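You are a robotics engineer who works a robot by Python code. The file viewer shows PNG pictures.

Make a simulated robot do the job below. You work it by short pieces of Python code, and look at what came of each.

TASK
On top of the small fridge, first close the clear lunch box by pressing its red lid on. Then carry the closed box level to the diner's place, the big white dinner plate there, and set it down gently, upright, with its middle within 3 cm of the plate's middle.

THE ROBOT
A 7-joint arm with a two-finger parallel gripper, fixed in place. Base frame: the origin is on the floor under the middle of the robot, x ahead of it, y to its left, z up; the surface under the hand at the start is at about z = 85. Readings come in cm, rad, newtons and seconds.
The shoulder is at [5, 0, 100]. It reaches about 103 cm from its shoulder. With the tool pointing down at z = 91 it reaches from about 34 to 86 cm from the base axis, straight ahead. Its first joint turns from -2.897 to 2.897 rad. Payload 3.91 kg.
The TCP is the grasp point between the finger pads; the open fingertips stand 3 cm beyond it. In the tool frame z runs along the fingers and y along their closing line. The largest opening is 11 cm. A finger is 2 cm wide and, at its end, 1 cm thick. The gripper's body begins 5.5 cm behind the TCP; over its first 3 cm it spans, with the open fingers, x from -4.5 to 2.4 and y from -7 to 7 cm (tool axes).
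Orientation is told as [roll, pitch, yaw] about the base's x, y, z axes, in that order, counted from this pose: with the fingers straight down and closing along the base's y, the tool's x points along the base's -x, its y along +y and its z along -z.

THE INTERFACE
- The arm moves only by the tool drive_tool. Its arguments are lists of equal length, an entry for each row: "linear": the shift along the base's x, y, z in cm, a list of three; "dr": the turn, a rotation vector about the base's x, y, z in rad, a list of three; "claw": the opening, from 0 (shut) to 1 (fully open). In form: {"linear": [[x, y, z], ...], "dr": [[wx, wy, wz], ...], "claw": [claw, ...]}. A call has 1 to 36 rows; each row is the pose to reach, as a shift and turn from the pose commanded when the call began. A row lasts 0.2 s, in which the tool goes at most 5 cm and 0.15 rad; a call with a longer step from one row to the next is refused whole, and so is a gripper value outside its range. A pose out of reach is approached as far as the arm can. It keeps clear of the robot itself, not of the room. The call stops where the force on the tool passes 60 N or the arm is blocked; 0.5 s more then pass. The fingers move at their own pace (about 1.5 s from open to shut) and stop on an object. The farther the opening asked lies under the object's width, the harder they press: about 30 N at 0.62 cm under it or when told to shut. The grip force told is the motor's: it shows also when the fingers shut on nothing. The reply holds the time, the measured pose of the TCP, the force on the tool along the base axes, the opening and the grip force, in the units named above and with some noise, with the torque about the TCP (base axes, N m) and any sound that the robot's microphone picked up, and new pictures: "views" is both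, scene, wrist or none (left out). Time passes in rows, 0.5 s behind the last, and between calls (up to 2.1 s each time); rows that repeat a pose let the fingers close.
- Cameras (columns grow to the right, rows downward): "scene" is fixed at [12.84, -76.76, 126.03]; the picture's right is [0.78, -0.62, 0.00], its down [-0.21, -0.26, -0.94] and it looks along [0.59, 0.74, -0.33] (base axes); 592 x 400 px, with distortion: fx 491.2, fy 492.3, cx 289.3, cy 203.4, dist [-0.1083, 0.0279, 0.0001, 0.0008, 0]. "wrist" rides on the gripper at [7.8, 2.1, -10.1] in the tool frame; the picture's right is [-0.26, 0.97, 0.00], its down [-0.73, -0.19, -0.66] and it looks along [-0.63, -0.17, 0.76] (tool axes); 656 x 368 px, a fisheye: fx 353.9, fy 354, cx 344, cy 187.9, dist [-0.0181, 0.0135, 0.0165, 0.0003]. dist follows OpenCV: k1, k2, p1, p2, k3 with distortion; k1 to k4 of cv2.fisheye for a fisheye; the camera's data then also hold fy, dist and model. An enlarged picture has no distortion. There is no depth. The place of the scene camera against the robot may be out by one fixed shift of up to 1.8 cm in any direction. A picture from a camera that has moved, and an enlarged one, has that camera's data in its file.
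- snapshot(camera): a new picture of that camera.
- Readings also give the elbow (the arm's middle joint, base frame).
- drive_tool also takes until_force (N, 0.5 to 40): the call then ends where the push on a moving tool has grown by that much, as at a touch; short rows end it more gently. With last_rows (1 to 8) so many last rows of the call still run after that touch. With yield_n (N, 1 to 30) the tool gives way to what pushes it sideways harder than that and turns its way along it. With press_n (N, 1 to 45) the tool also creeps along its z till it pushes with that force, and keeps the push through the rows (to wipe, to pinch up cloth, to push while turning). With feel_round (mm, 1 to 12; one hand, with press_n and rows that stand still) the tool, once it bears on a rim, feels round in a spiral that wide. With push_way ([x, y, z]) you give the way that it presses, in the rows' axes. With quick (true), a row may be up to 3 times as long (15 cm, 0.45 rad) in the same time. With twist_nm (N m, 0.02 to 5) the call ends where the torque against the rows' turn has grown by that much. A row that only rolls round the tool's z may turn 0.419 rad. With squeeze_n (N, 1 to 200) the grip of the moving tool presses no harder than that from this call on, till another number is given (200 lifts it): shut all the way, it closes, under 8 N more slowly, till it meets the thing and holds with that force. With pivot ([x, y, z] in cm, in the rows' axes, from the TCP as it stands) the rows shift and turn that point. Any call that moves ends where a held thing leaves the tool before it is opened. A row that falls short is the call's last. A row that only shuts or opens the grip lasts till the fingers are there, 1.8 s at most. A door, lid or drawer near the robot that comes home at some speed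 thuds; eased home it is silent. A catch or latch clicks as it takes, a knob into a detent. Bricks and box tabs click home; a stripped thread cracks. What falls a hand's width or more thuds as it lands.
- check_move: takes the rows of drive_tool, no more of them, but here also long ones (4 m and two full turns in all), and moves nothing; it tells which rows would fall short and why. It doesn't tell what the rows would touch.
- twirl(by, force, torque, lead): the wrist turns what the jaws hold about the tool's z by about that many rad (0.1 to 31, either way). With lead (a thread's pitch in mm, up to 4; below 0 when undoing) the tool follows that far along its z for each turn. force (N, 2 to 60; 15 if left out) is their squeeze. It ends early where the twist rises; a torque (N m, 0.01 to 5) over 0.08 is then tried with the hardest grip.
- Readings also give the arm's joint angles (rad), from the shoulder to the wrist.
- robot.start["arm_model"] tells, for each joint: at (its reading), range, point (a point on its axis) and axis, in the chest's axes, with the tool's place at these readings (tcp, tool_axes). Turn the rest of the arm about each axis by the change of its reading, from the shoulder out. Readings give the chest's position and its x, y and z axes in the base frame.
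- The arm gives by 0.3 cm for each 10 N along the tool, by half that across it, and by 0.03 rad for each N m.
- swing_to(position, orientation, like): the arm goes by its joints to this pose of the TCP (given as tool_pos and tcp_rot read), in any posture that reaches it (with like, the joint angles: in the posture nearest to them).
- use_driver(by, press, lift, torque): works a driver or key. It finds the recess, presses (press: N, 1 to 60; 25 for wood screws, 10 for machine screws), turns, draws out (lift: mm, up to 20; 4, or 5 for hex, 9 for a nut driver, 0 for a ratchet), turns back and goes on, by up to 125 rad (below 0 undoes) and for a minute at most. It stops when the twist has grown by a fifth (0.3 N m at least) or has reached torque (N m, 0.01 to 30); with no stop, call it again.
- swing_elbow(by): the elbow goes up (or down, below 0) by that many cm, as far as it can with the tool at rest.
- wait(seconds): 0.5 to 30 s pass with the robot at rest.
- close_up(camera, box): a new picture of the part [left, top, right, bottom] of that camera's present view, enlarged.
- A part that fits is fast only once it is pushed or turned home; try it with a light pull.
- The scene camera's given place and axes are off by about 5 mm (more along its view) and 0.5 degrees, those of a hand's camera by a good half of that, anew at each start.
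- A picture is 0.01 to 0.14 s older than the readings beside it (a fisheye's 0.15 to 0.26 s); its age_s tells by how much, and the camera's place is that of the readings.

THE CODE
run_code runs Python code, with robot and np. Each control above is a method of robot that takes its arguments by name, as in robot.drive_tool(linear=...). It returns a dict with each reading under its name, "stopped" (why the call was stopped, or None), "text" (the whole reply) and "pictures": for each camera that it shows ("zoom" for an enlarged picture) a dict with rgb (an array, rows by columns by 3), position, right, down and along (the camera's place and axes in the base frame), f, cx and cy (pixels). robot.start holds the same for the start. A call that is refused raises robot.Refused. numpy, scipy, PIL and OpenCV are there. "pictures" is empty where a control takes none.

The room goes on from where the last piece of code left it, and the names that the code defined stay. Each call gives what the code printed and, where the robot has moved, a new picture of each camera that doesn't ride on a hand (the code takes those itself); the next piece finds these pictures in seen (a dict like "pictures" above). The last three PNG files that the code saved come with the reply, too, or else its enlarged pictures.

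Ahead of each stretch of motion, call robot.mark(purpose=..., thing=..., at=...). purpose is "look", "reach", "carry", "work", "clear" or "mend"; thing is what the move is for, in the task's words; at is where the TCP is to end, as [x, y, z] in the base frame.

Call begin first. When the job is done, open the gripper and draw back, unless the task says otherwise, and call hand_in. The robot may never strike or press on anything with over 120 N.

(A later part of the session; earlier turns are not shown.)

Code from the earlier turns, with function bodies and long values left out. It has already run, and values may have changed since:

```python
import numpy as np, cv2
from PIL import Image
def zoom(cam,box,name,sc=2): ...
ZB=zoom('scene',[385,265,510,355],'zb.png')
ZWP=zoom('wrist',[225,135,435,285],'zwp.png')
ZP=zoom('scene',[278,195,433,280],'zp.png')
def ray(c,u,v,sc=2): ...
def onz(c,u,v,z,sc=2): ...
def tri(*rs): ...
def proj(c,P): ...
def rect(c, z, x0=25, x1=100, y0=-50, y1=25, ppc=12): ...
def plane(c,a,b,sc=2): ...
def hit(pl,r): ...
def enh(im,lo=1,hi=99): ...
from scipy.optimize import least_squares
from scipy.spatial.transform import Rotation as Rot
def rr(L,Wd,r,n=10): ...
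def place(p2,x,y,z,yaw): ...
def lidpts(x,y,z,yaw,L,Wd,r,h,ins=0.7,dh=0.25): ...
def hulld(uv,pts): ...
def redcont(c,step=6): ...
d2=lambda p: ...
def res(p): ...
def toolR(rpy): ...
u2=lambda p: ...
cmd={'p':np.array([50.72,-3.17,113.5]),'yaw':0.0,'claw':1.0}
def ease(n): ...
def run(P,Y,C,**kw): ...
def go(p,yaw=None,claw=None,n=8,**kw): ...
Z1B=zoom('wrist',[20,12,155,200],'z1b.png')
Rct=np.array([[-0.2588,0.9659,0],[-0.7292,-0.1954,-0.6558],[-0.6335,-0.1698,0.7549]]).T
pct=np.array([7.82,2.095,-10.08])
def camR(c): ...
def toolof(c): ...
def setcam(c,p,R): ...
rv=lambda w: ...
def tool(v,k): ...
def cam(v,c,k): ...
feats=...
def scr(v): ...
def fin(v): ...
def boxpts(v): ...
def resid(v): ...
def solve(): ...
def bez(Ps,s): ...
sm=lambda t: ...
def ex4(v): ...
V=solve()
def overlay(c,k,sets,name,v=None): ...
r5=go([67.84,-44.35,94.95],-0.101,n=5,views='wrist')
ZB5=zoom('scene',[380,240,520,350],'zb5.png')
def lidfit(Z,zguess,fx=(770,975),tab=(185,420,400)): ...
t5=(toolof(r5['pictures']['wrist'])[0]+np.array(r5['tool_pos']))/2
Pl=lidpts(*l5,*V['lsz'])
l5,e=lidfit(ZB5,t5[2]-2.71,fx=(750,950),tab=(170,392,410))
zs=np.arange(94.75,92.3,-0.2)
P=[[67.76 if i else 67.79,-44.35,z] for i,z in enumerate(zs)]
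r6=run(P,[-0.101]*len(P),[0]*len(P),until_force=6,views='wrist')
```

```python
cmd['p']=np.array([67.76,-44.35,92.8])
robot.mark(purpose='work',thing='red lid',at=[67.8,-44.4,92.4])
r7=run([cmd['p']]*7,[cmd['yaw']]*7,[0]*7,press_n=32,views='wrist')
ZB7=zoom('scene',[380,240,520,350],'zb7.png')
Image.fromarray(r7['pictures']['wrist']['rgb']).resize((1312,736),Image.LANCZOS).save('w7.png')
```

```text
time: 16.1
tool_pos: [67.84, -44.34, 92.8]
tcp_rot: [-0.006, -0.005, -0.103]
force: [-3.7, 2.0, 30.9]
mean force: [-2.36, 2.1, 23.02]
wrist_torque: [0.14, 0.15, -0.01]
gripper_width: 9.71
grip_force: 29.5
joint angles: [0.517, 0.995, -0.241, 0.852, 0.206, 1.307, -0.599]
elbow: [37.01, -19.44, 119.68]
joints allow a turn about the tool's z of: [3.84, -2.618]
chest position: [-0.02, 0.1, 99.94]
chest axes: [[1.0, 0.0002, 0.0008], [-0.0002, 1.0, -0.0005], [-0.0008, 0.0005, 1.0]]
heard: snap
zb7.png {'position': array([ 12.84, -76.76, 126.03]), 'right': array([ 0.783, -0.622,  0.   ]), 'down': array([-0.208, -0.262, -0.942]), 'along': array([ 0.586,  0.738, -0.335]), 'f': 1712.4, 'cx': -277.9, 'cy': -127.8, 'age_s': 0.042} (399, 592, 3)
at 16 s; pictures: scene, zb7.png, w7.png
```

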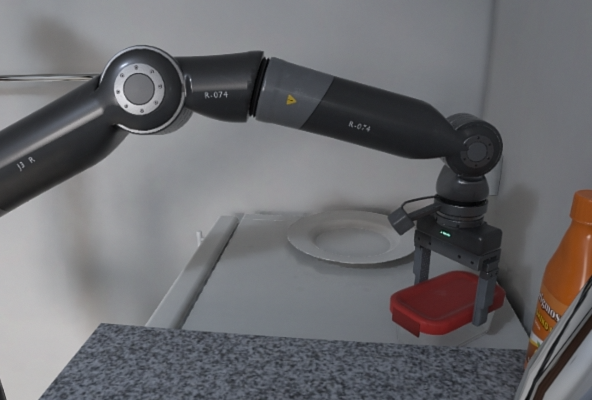

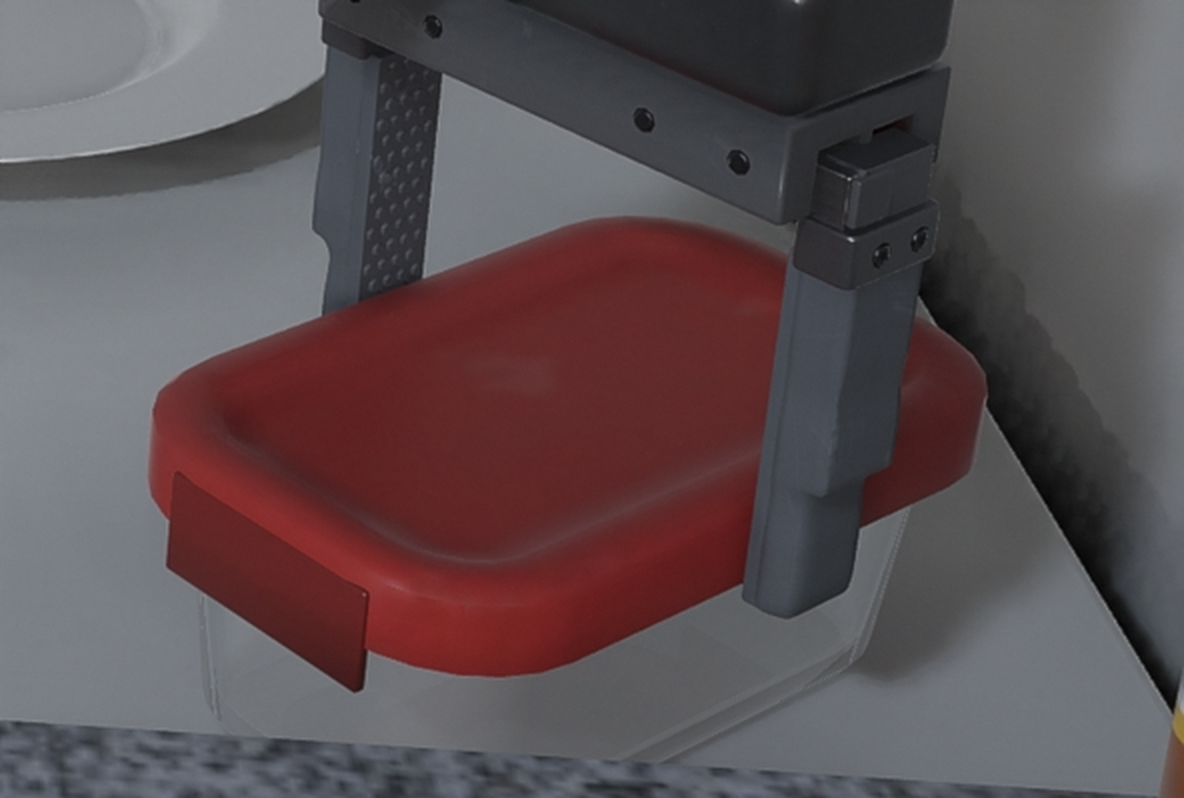

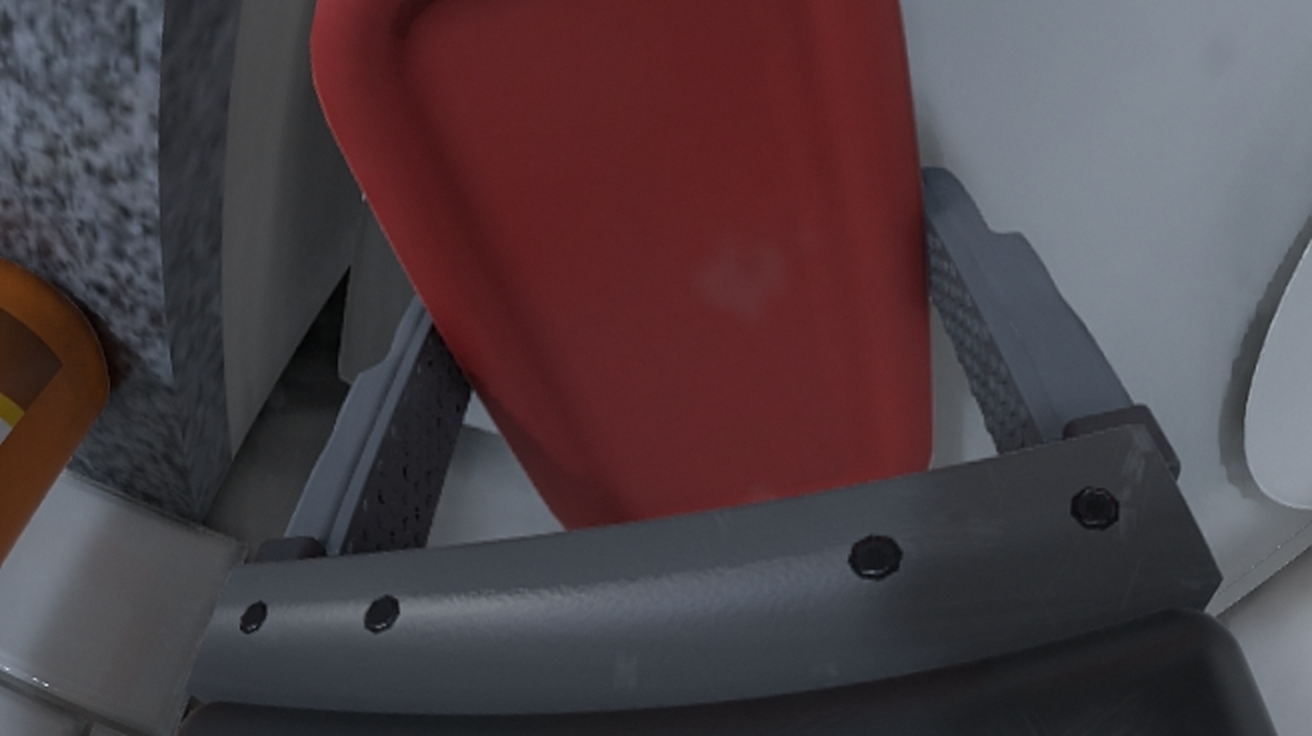

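```python
cmd['p']=np.array([67.76,-44.35,91.85])
robot.mark(purpose='carry',thing='closed lunch box',at=[80.2,-13.3,93.4])
r8=go([67.76,-44.35,94.6],n=5,views='wrist')
ZB8=zoom('scene',[380,240,520,350],'zb8.png')
Image.fromarray(r8['pictures']['wrist']['rgb']).resize((1312,736),Image.LANCZOS).save('w8.png')
for ft in feats: print(tri(*[ray(cam(V,c,k),*uv) for c,k,uv,_ in ft])[0])
def circ(x,y,z,r):
    a=np.linspace(0,2*np.pi,120,endpoint=False);return np.c_[x+r*np.cos(a),y+r*np.sin(a),np.full(120,z)]
def cfit(a,b,r):
    f=least_squares(lambda p:np.r_[hulld(proj(cam(V,ZP,None),circ(*p)),d2(a)),hulld(proj(cam(V,ZWP,0),circ(*p)),d2(b))],[80,-13,86,r]);return f.x,np.std(f.fun)
print(cfit([(68,370),(130,277),(220,234),(520,193),(800,225),(930,264),(1085,412),(1000,523),(640,593),(400,571),(160,489)],[(104,665),(180,480),(400,338),(625,304),(900,358),(1100,490),(1184,700),(1130,858),(350,987),(180,862)],13))
print(cfit([(280,420),(340,357),(550,326),(750,362),(848,452),(780,519),(610,540),(400,515)],[(352,665),(400,555),(630,461),(850,522),(940,675),(870,805),(660,874),(450,818)],7))
c=cam(V,ZB,None)
for uv in [(928,590),(700,711),(160,660)]: print(Rot.from_euler('z',0.098).apply(onz(c,*uv,85.0)-V['box'][:3]))
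c=cam(V,Z1B,1)
for uv in [(970,330),(1090,403),(1190,530),(1140,820),(770,236)]: print(Rot.from_euler('z',0.098).apply(onz(c,*uv,85.0)-V['box'][:3]))
```

```text
time: 17.6
tool_pos: [67.85, -44.36, 93.81]
tcp_rot: [-0.003, 0.001, -0.104]
force: [-0.6, -0.4, -0.5]
wrist_torque: [-0.01, -0.03, 0.0]
gripper_width: 9.71
grip_force: 29.9
joint angles: [0.518, 0.99, -0.239, 0.834, 0.202, 1.333, -0.597]
elbow: [36.76, -19.53, 119.98]
joints allow a turn about the tool's z of: [3.84, -2.618]
chest position: [0.04, 0.06, 99.94]
chest axes: [[1.0, 0.0002, -0.0001], [-0.0002, 1.0, 0.0], [0.0001, 0.0, 1.0]]
zb8.png {'position': array([ 12.84, -76.76, 126.03]), 'right': array([ 0.783, -0.622,  0.   ]), 'down': array([-0.208, -0.262, -0.942]), 'along': array([ 0.586,  0.738, -0.335]), 'f': 1712.4, 'cx': -277.9, 'cy': -127.8, 'age_s': 0.065} (399, 592, 3)
[ 53.047 -24.972  87.145]
[ 58.208 -20.959  87.21 ]
[ 80.083 -13.305  85.59 ]
[ 73.299 -56.485  84.835]
(array([ 80.141, -13.518,  87.436,  13.509]), np.float64(0.9239569217970489))
(array([ 79.923, -13.505,  85.744,   7.551]), np.float64(1.6084902971319144))
[ 5.743 -3.341 -5.918]
[-0.329 -3.447 -5.918]
[-6.766  2.335 -5.918]
[-7.074 -0.143 -5.918]
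[-7.042  1.548 -5.918]
[-5.921  3.261 -5.918]
[ 0.208  3.665 -5.918]
[-6.717 -2.738 -5.918]
at 18 s; pictures: scene, zb8.png, w8.png
```

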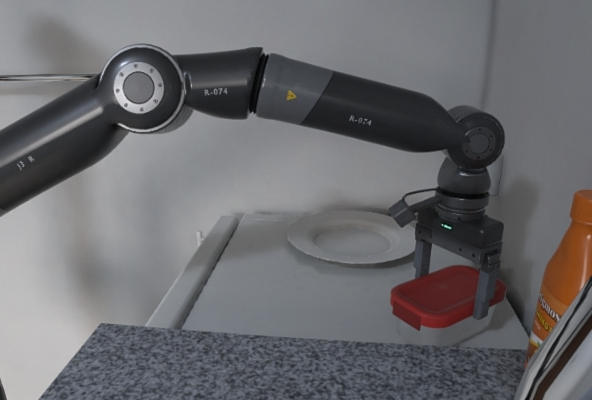

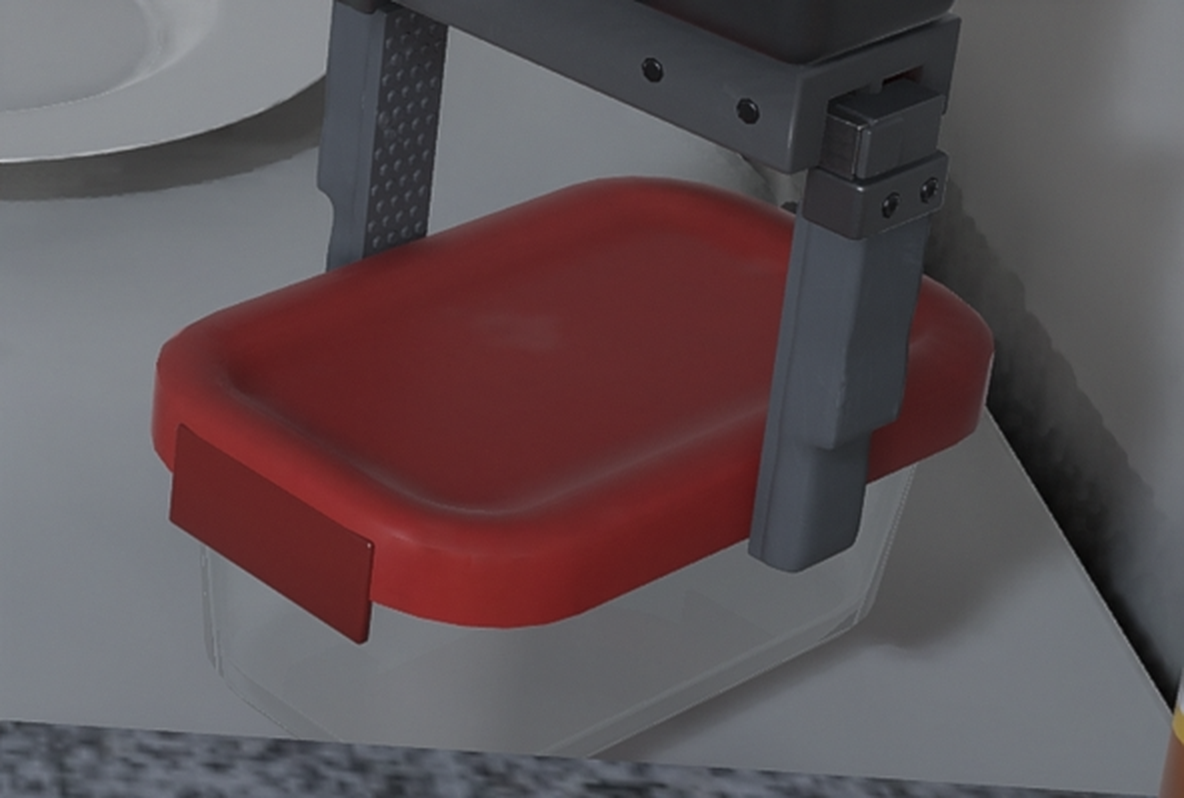

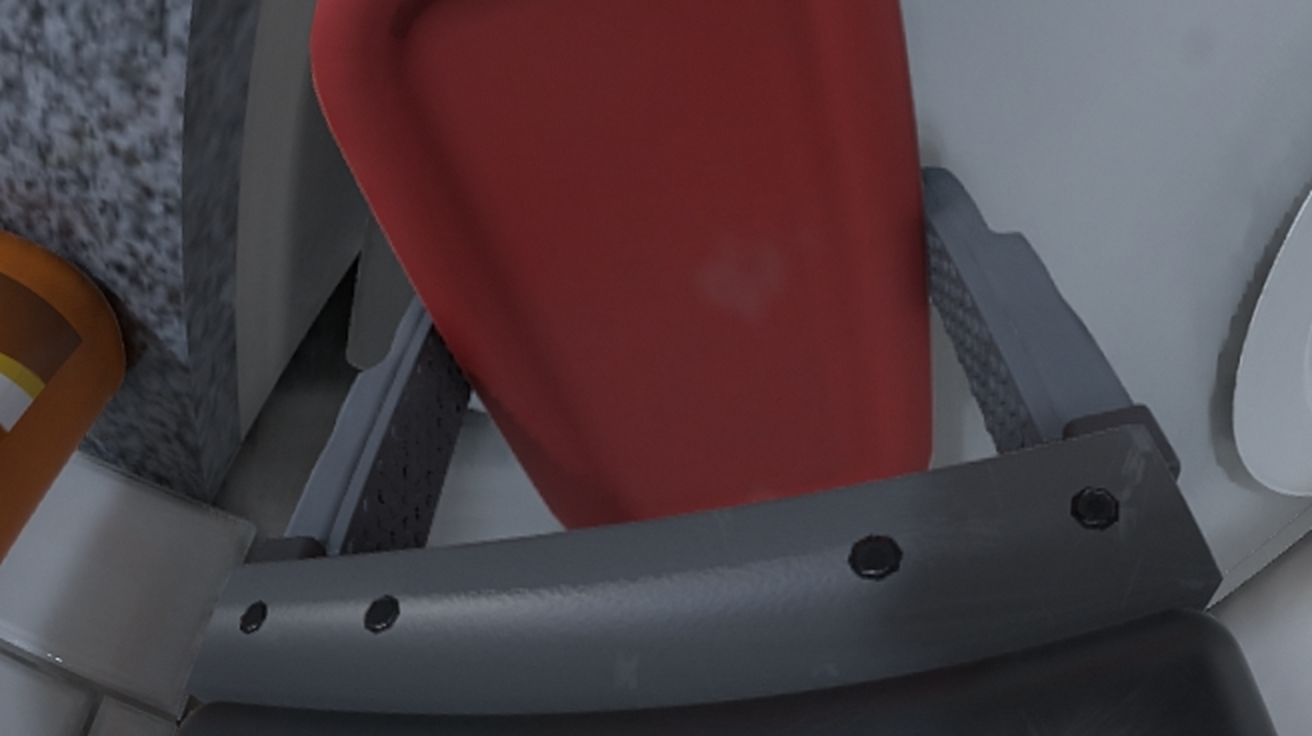

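```python
cmd['p']=np.array([67.76,-44.35,93.87])
n=18;s=ease(n)
P=bez([cmd['p'],[68.5,-42.5,101],[79.6,-14.6,102.5],[80.12,-13.47,95.0]],s)
print(P)
ck=robot.check_move(linear=(P-cmd['p']).tolist(),dr=[[0,0,0]]*n,claw=[0]*n)['text'];print(ck)
if 'every row is in reach' in ck:
    robot.mark(purpose='carry',thing='closed lunch box',at=[80.15,-13.47,93.4])
    r9=run(P,[cmd['yaw']]*n,[0]*n,views='wrist')
    W9=r9['pictures']['wrist']
    ZP9=zoom('scene',[278,170,433,280],'zp9.png')
    Image.fromarray(W9['rgb']).resize((1312,736),Image.LANCZOS).save('w9.png')
```

```text
[[ 67.782 -44.294  94.059]
 [ 67.872 -44.07   94.584]
 [ 68.086 -43.532  95.36 ]
 [ 68.493 -42.511  96.294]
 [ 69.144 -40.877  97.281]
 [ 70.06  -38.579  98.222]
 [ 71.222 -35.663  99.023]
 [ 72.572 -32.276  99.608]
 [ 74.023 -28.64   99.921]
 [ 75.468 -25.019  99.932]
 [ 76.806 -21.675  99.64 ]
 [ 77.947 -18.827  99.077]
 [ 78.837 -16.612  98.306]
 [ 79.46  -15.071  97.416]
 [ 79.839 -14.14   96.52 ]
 [ 80.03  -13.679  95.74 ]
 [ 80.104 -13.507  95.198]
 [ 80.12  -13.47   95.   ]]
every row is in reach
time: 21.5
tool_pos: [80.13, -13.5, 94.88]
tcp_rot: [-0.003, 0.001, -0.104]
force: [0.0, -0.2, -1.4]
wrist_torque: [0.01, 0.0, 0.02]
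gripper_width: 9.71
grip_force: 29.1
joint angles: [0.093, 0.96, -0.206, 0.857, 0.169, 1.337, -0.147]
elbow: [41.37, -4.16, 120.99]
joints allow a turn about the tool's z of: [3.316, -3.142]
chest position: [0.04, 0.06, 99.94]
chest axes: [[1.0, 0.0002, -0.0001], [-0.0002, 1.0, 0.0], [0.0001, 0.0, 1.0]]
zp9.png {'position': array([ 12.84, -76.76, 126.03]), 'right': array([ 0.783, -0.622,  0.   ]), 'down': array([-0.208, -0.262, -0.942]), 'along': array([ 0.586,  0.738, -0.335]), 'f': 1766.2, 'cx': 55.0, 'cy': 121.0, 'age_s': 0.04} (399, 592, 3)
at 21 s; pictures: scene, zp9.png, w9.png
```

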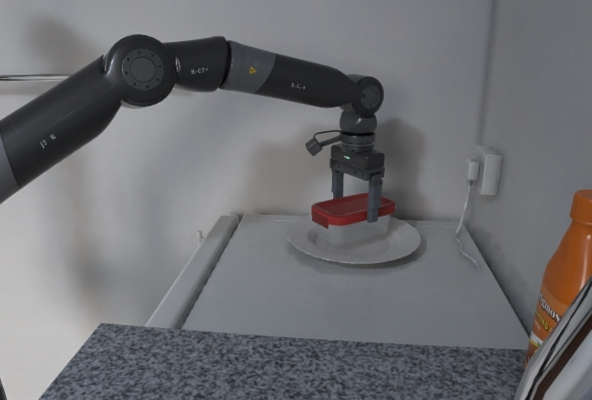

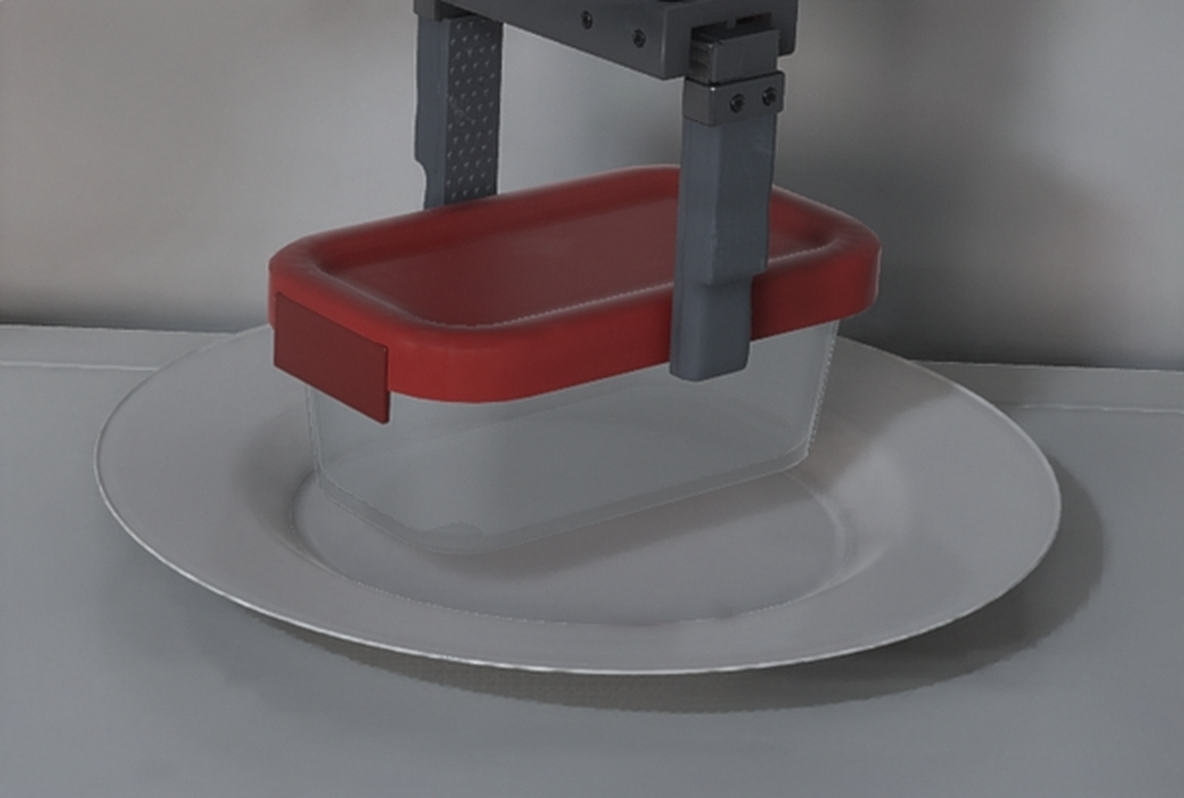

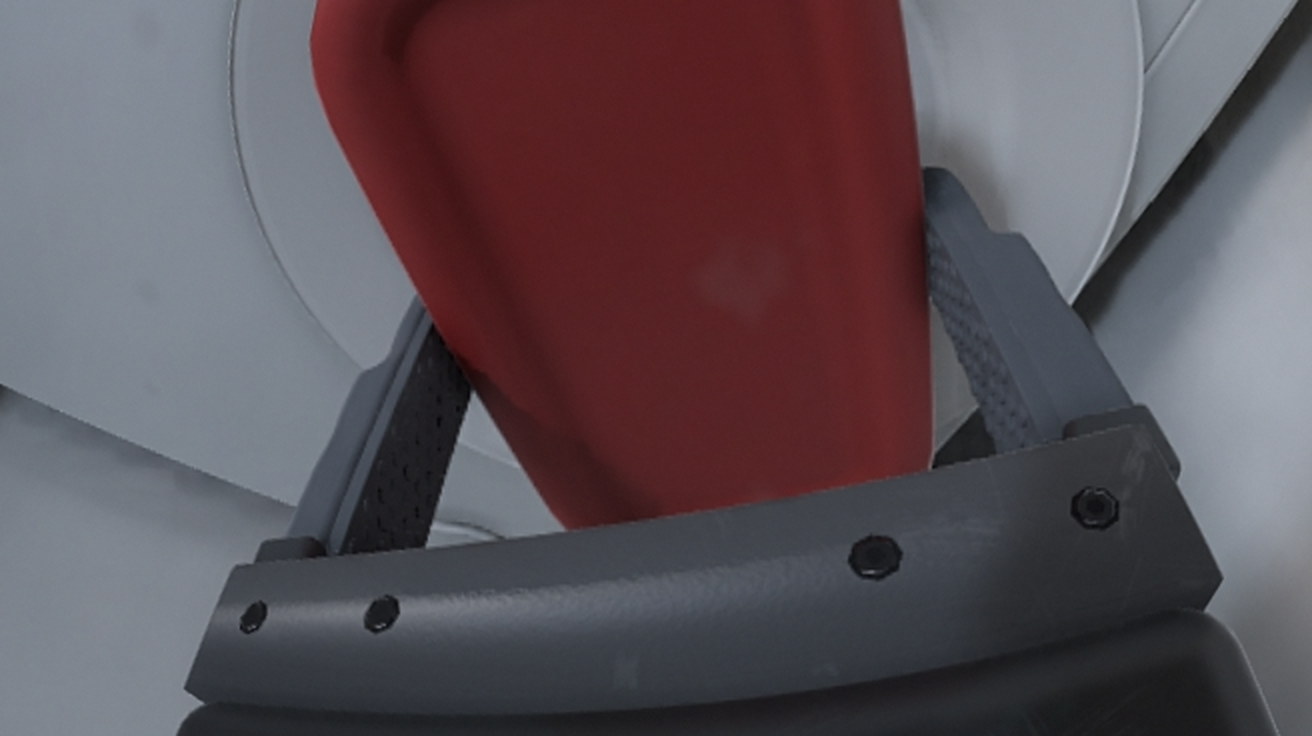

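```python
def wcam(c):
    p,R=toolof(c);return setcam(c,p+R@(pct+V['wp']),R@rv(V['wr'])@Rct)
pp=[(236,5),(228,80),(243,190),(280,272),(330,337),(360,367),(470,446),(515,466),(1139,5),(1145,75),(1132,185),(1105,255),(1075,300),(965,418),(938,443)]
f=least_squares(lambda p:hulld(proj(wcam(W9),circ(p[0],p[1],87.44,p[2])),d2(pp)),[80,-13.5,13.5]);print(f.x,np.std(f.fun))
if np.hypot(f.x[0]-80.05,f.x[1]+13.5)<0.6:
    zs=np.arange(94.75,92.6,-0.16)
    r10=run([[80.12,-13.47,z] for z in zs],[cmd['yaw']]*len(zs),[0]*len(zs),until_force=3,views='wrist')
    ZP10=zoom('scene',[278,170,433,280],'zp10.png')
```

```text
[ 80.25  -13.412  13.437] 1.5951968676041666
time: 24.4
tool_pos: [80.12, -13.45, 93.47]
tcp_rot: [-0.003, 0.001, -0.104]
force: [0.6, -1.0, -1.1]
wrist_torque: [0.01, -0.03, 0.01]
gripper_width: 9.71
grip_force: 30.2
joint angles: [0.091, 0.97, -0.202, 0.874, 0.169, 1.307, -0.148]
elbow: [41.58, -3.98, 120.53]
joints allow a turn about the tool's z of: [3.316, -3.142]
chest position: [0.04, 0.06, 99.94]
chest axes: [[1.0, 0.0002, -0.0001], [-0.0002, 1.0, 0.0], [0.0001, 0.0, 1.0]]
stopped in row 12: the force on the tool changed by as much as was asked; the commanded pose now lies on the row's line, as far along as the tool got
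zp10.png {'position': array([ 12.84, -76.76, 126.03]), 'right': array([ 0.783, -0.622,  0.   ]), 'down': array([-0.208, -0.262, -0.942]), 'along': array([ 0.586,  0.738, -0.335]), 'f': 1766.2, 'cx': 55.0, 'cy': 121.0, 'age_s': 0.069} (399, 592, 3)
at 24 s; pictures: scene, zp10.png
```

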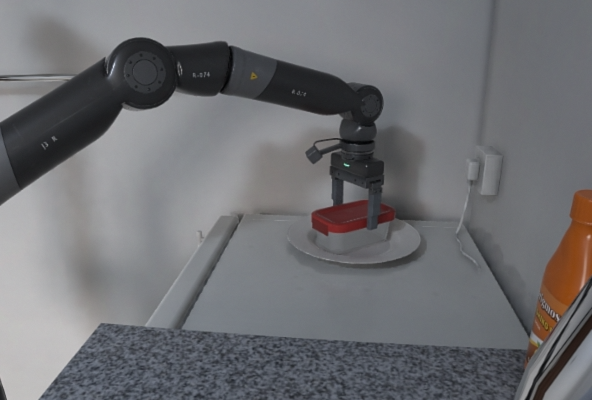

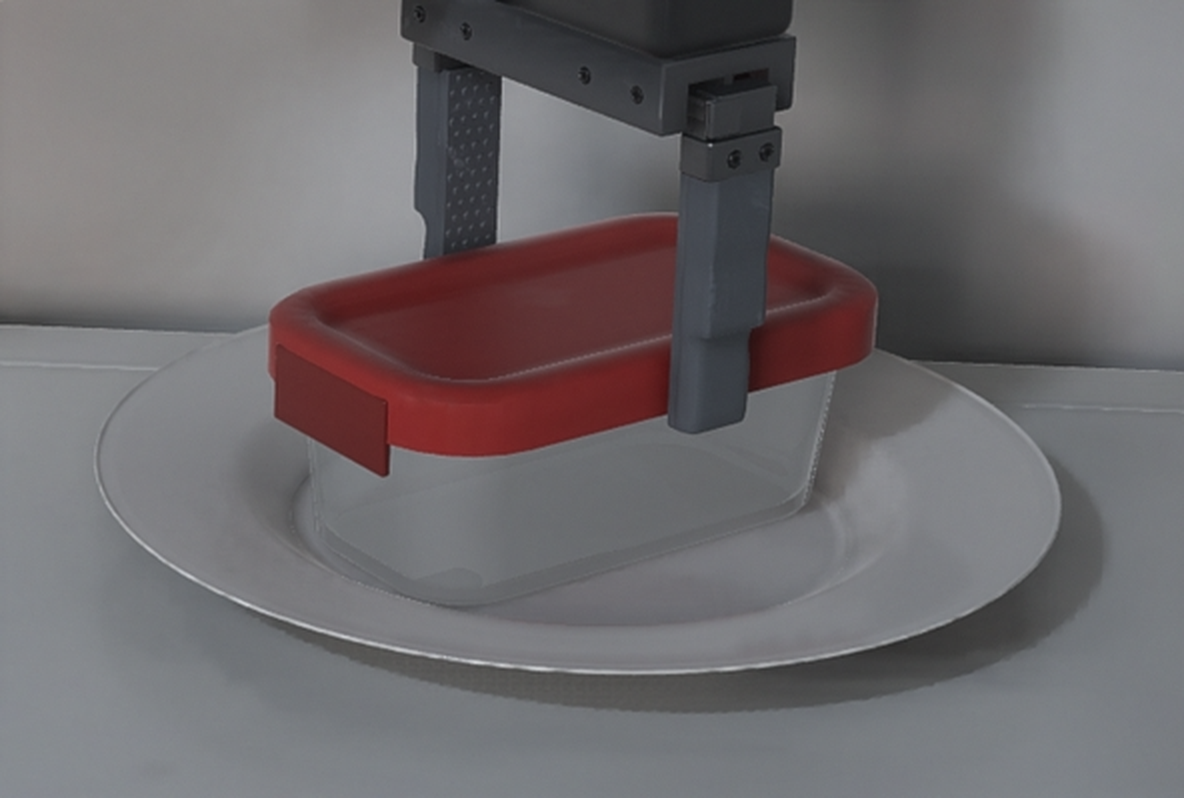

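```python
cmd['p']=np.array([80.12,-13.47,93.5])
robot.mark(purpose='clear',thing='closed lunch box',at=[68,-11.5,108])
r11=run([cmd['p']],[cmd['yaw']],[1])
if r11['gripper_width']>10.8:
    n=11;P=bez([cmd['p'],cmd['p']+[0,0,8],[77,-13,106],[68,-11.5,108]],ease(n))
    r12=run(P,[cmd['yaw']]*n,[1]*n,views='wrist')
    W12=r12['pictures']['wrist']
    Image.fromarray(W12['rgb']).resize((1312,736),Image.LANCZOS).save('w12.png')
    ZP12=zoom('scene',[278,170,433,280],'zp12.png')
    ZW12=robot.close_up(camera='wrist',box=[220,30,450,250])['pictures']['zoom']
    a=redcont(ZP12,8);a=a[~((a[:,0]>262)&(a[:,0]<398)&(a[:,1]>372))];b=redcont(ZW12,12)
    f=least_squares(lambda p:np.r_[hulld(proj(cam(V,ZP12,None),lidpts(*p,*V['lsz'])),d2(a)),hulld(proj(wcam(ZW12),lidpts(*p,*V['lsz'])),d2(b))],[80,-13.5,90.7,-0.1],loss='cauchy');print('lid',f.x,np.median(abs(f.fun)))
```

```text
time: 25.1
tool_pos: [80.13, -13.45, 93.44]
tcp_rot: [-0.003, 0.001, -0.104]
force: [-0.4, 0.1, -0.8]
mean force: [-0.29, 0.37, -0.21]
wrist_torque: [0.01, -0.02, -0.02]
gripper_width: 11.01
grip_force: 0.1
joint angles: [0.091, 0.972, -0.202, 0.874, 0.169, 1.307, -0.148]
elbow: [41.58, -3.98, 120.53]
joints allow a turn about the tool's z of: [3.316, -3.142]
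chest position: [0.04, 0.06, 99.94]
chest axes: [[1.0, 0.0002, -0.0001], [-0.0002, 1.0, 0.0], [0.0001, 0.0, 1.0]]
time: 27.7
tool_pos: [67.94, -11.49, 107.94]
tcp_rot: [-0.003, -0.001, -0.104]
force: [0.1, -0.5, 0.5]
wrist_torque: [0.02, -0.02, 0.02]
gripper_width: 11.01
grip_force: 0.0
joint angles: [0.037, 0.527, -0.222, 1.302, 0.11, 1.325, -0.152]
elbow: [29.39, -2.01, 134.32]
joints allow a turn about the tool's z of: [3.665, -3.142]
chest position: [0.03, 0.06, 99.94]
chest axes: [[1.0, 0.0002, 0.0], [-0.0002, 1.0, 0.0], [0.0, 0.0, 1.0]]
zp12.png {'position': array([ 12.84, -76.76, 126.03]), 'right': array([ 0.783, -0.622,  0.   ]), 'down': array([-0.208, -0.262, -0.942]), 'along': array([ 0.586,  0.738, -0.335]), 'f': 1766.2, 'cx': 55.0, 'cy': 121.0, 'age_s': 0.037} (399, 592, 3)
lid [ 80.044 -13.429  90.644  -0.101] 0.5911118573177703
at 28 s; pictures: scene, w12.png, zp12.png
```

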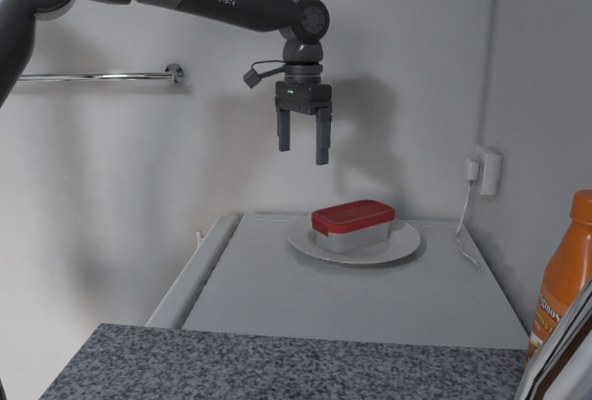

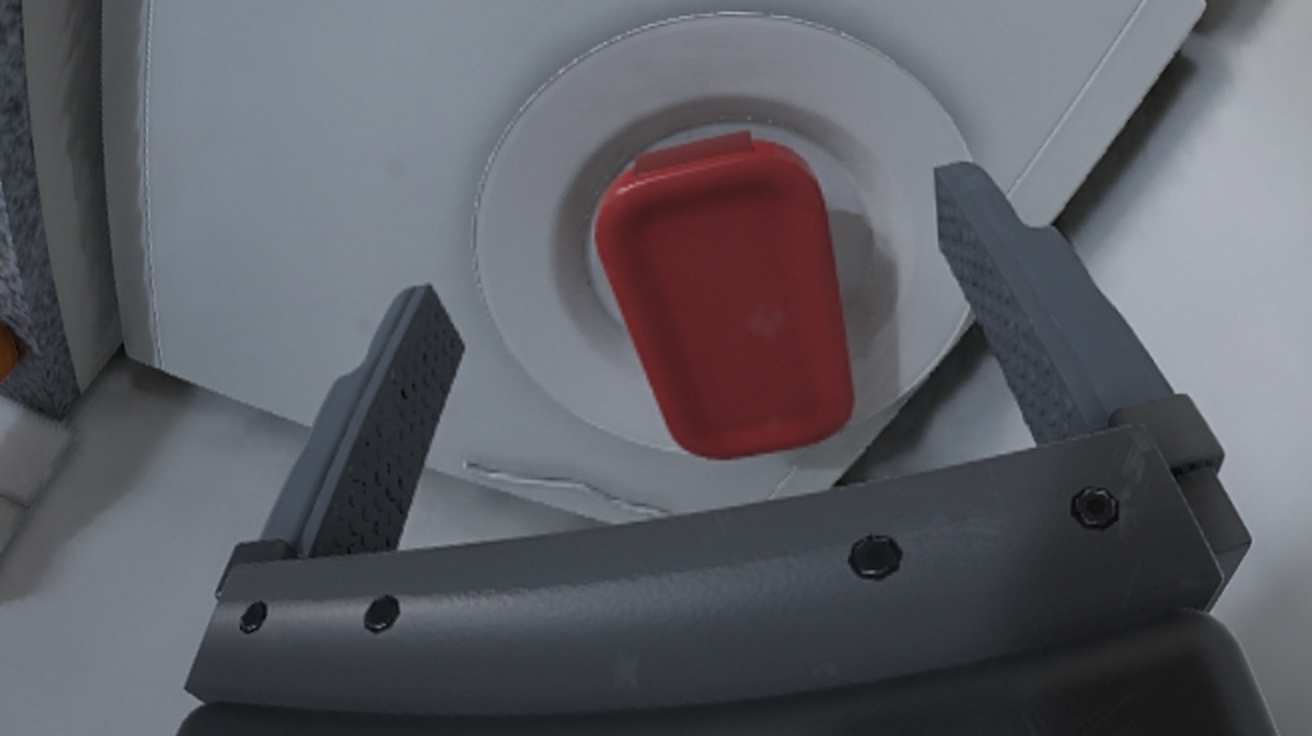

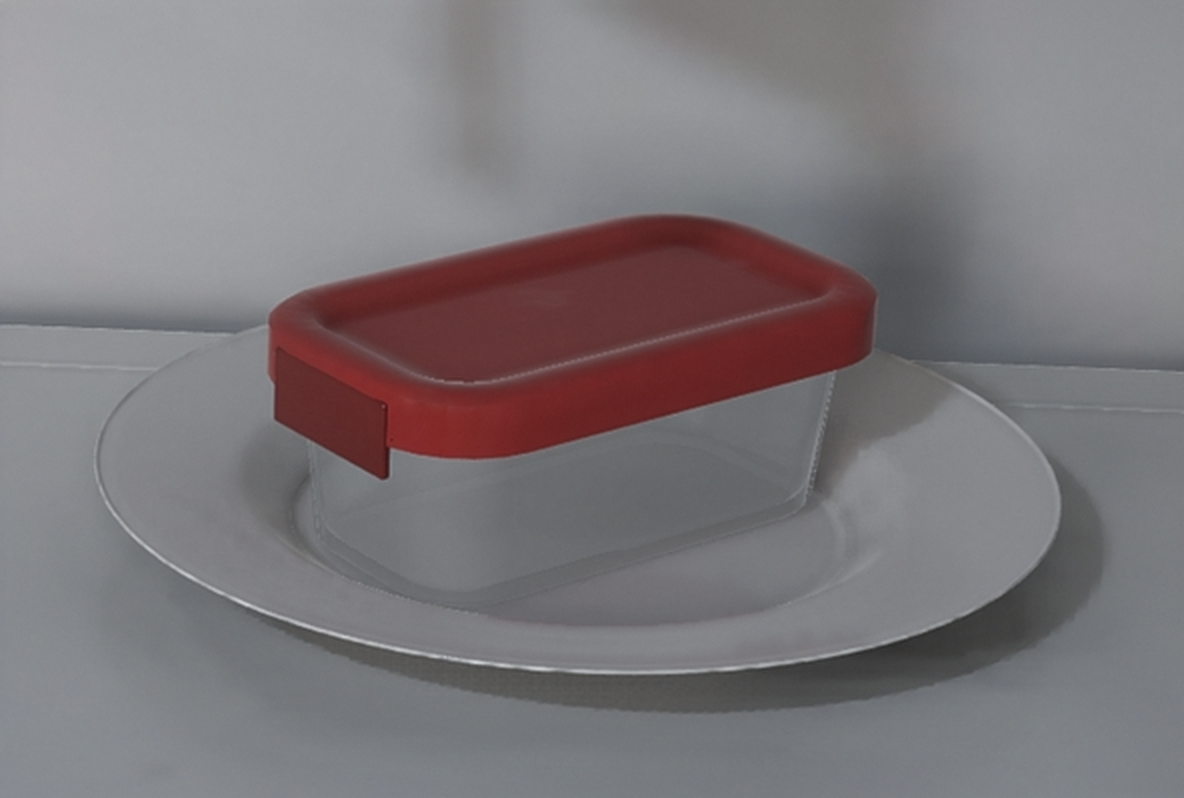

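Request:
hand_in()

```text
Handed in.
```

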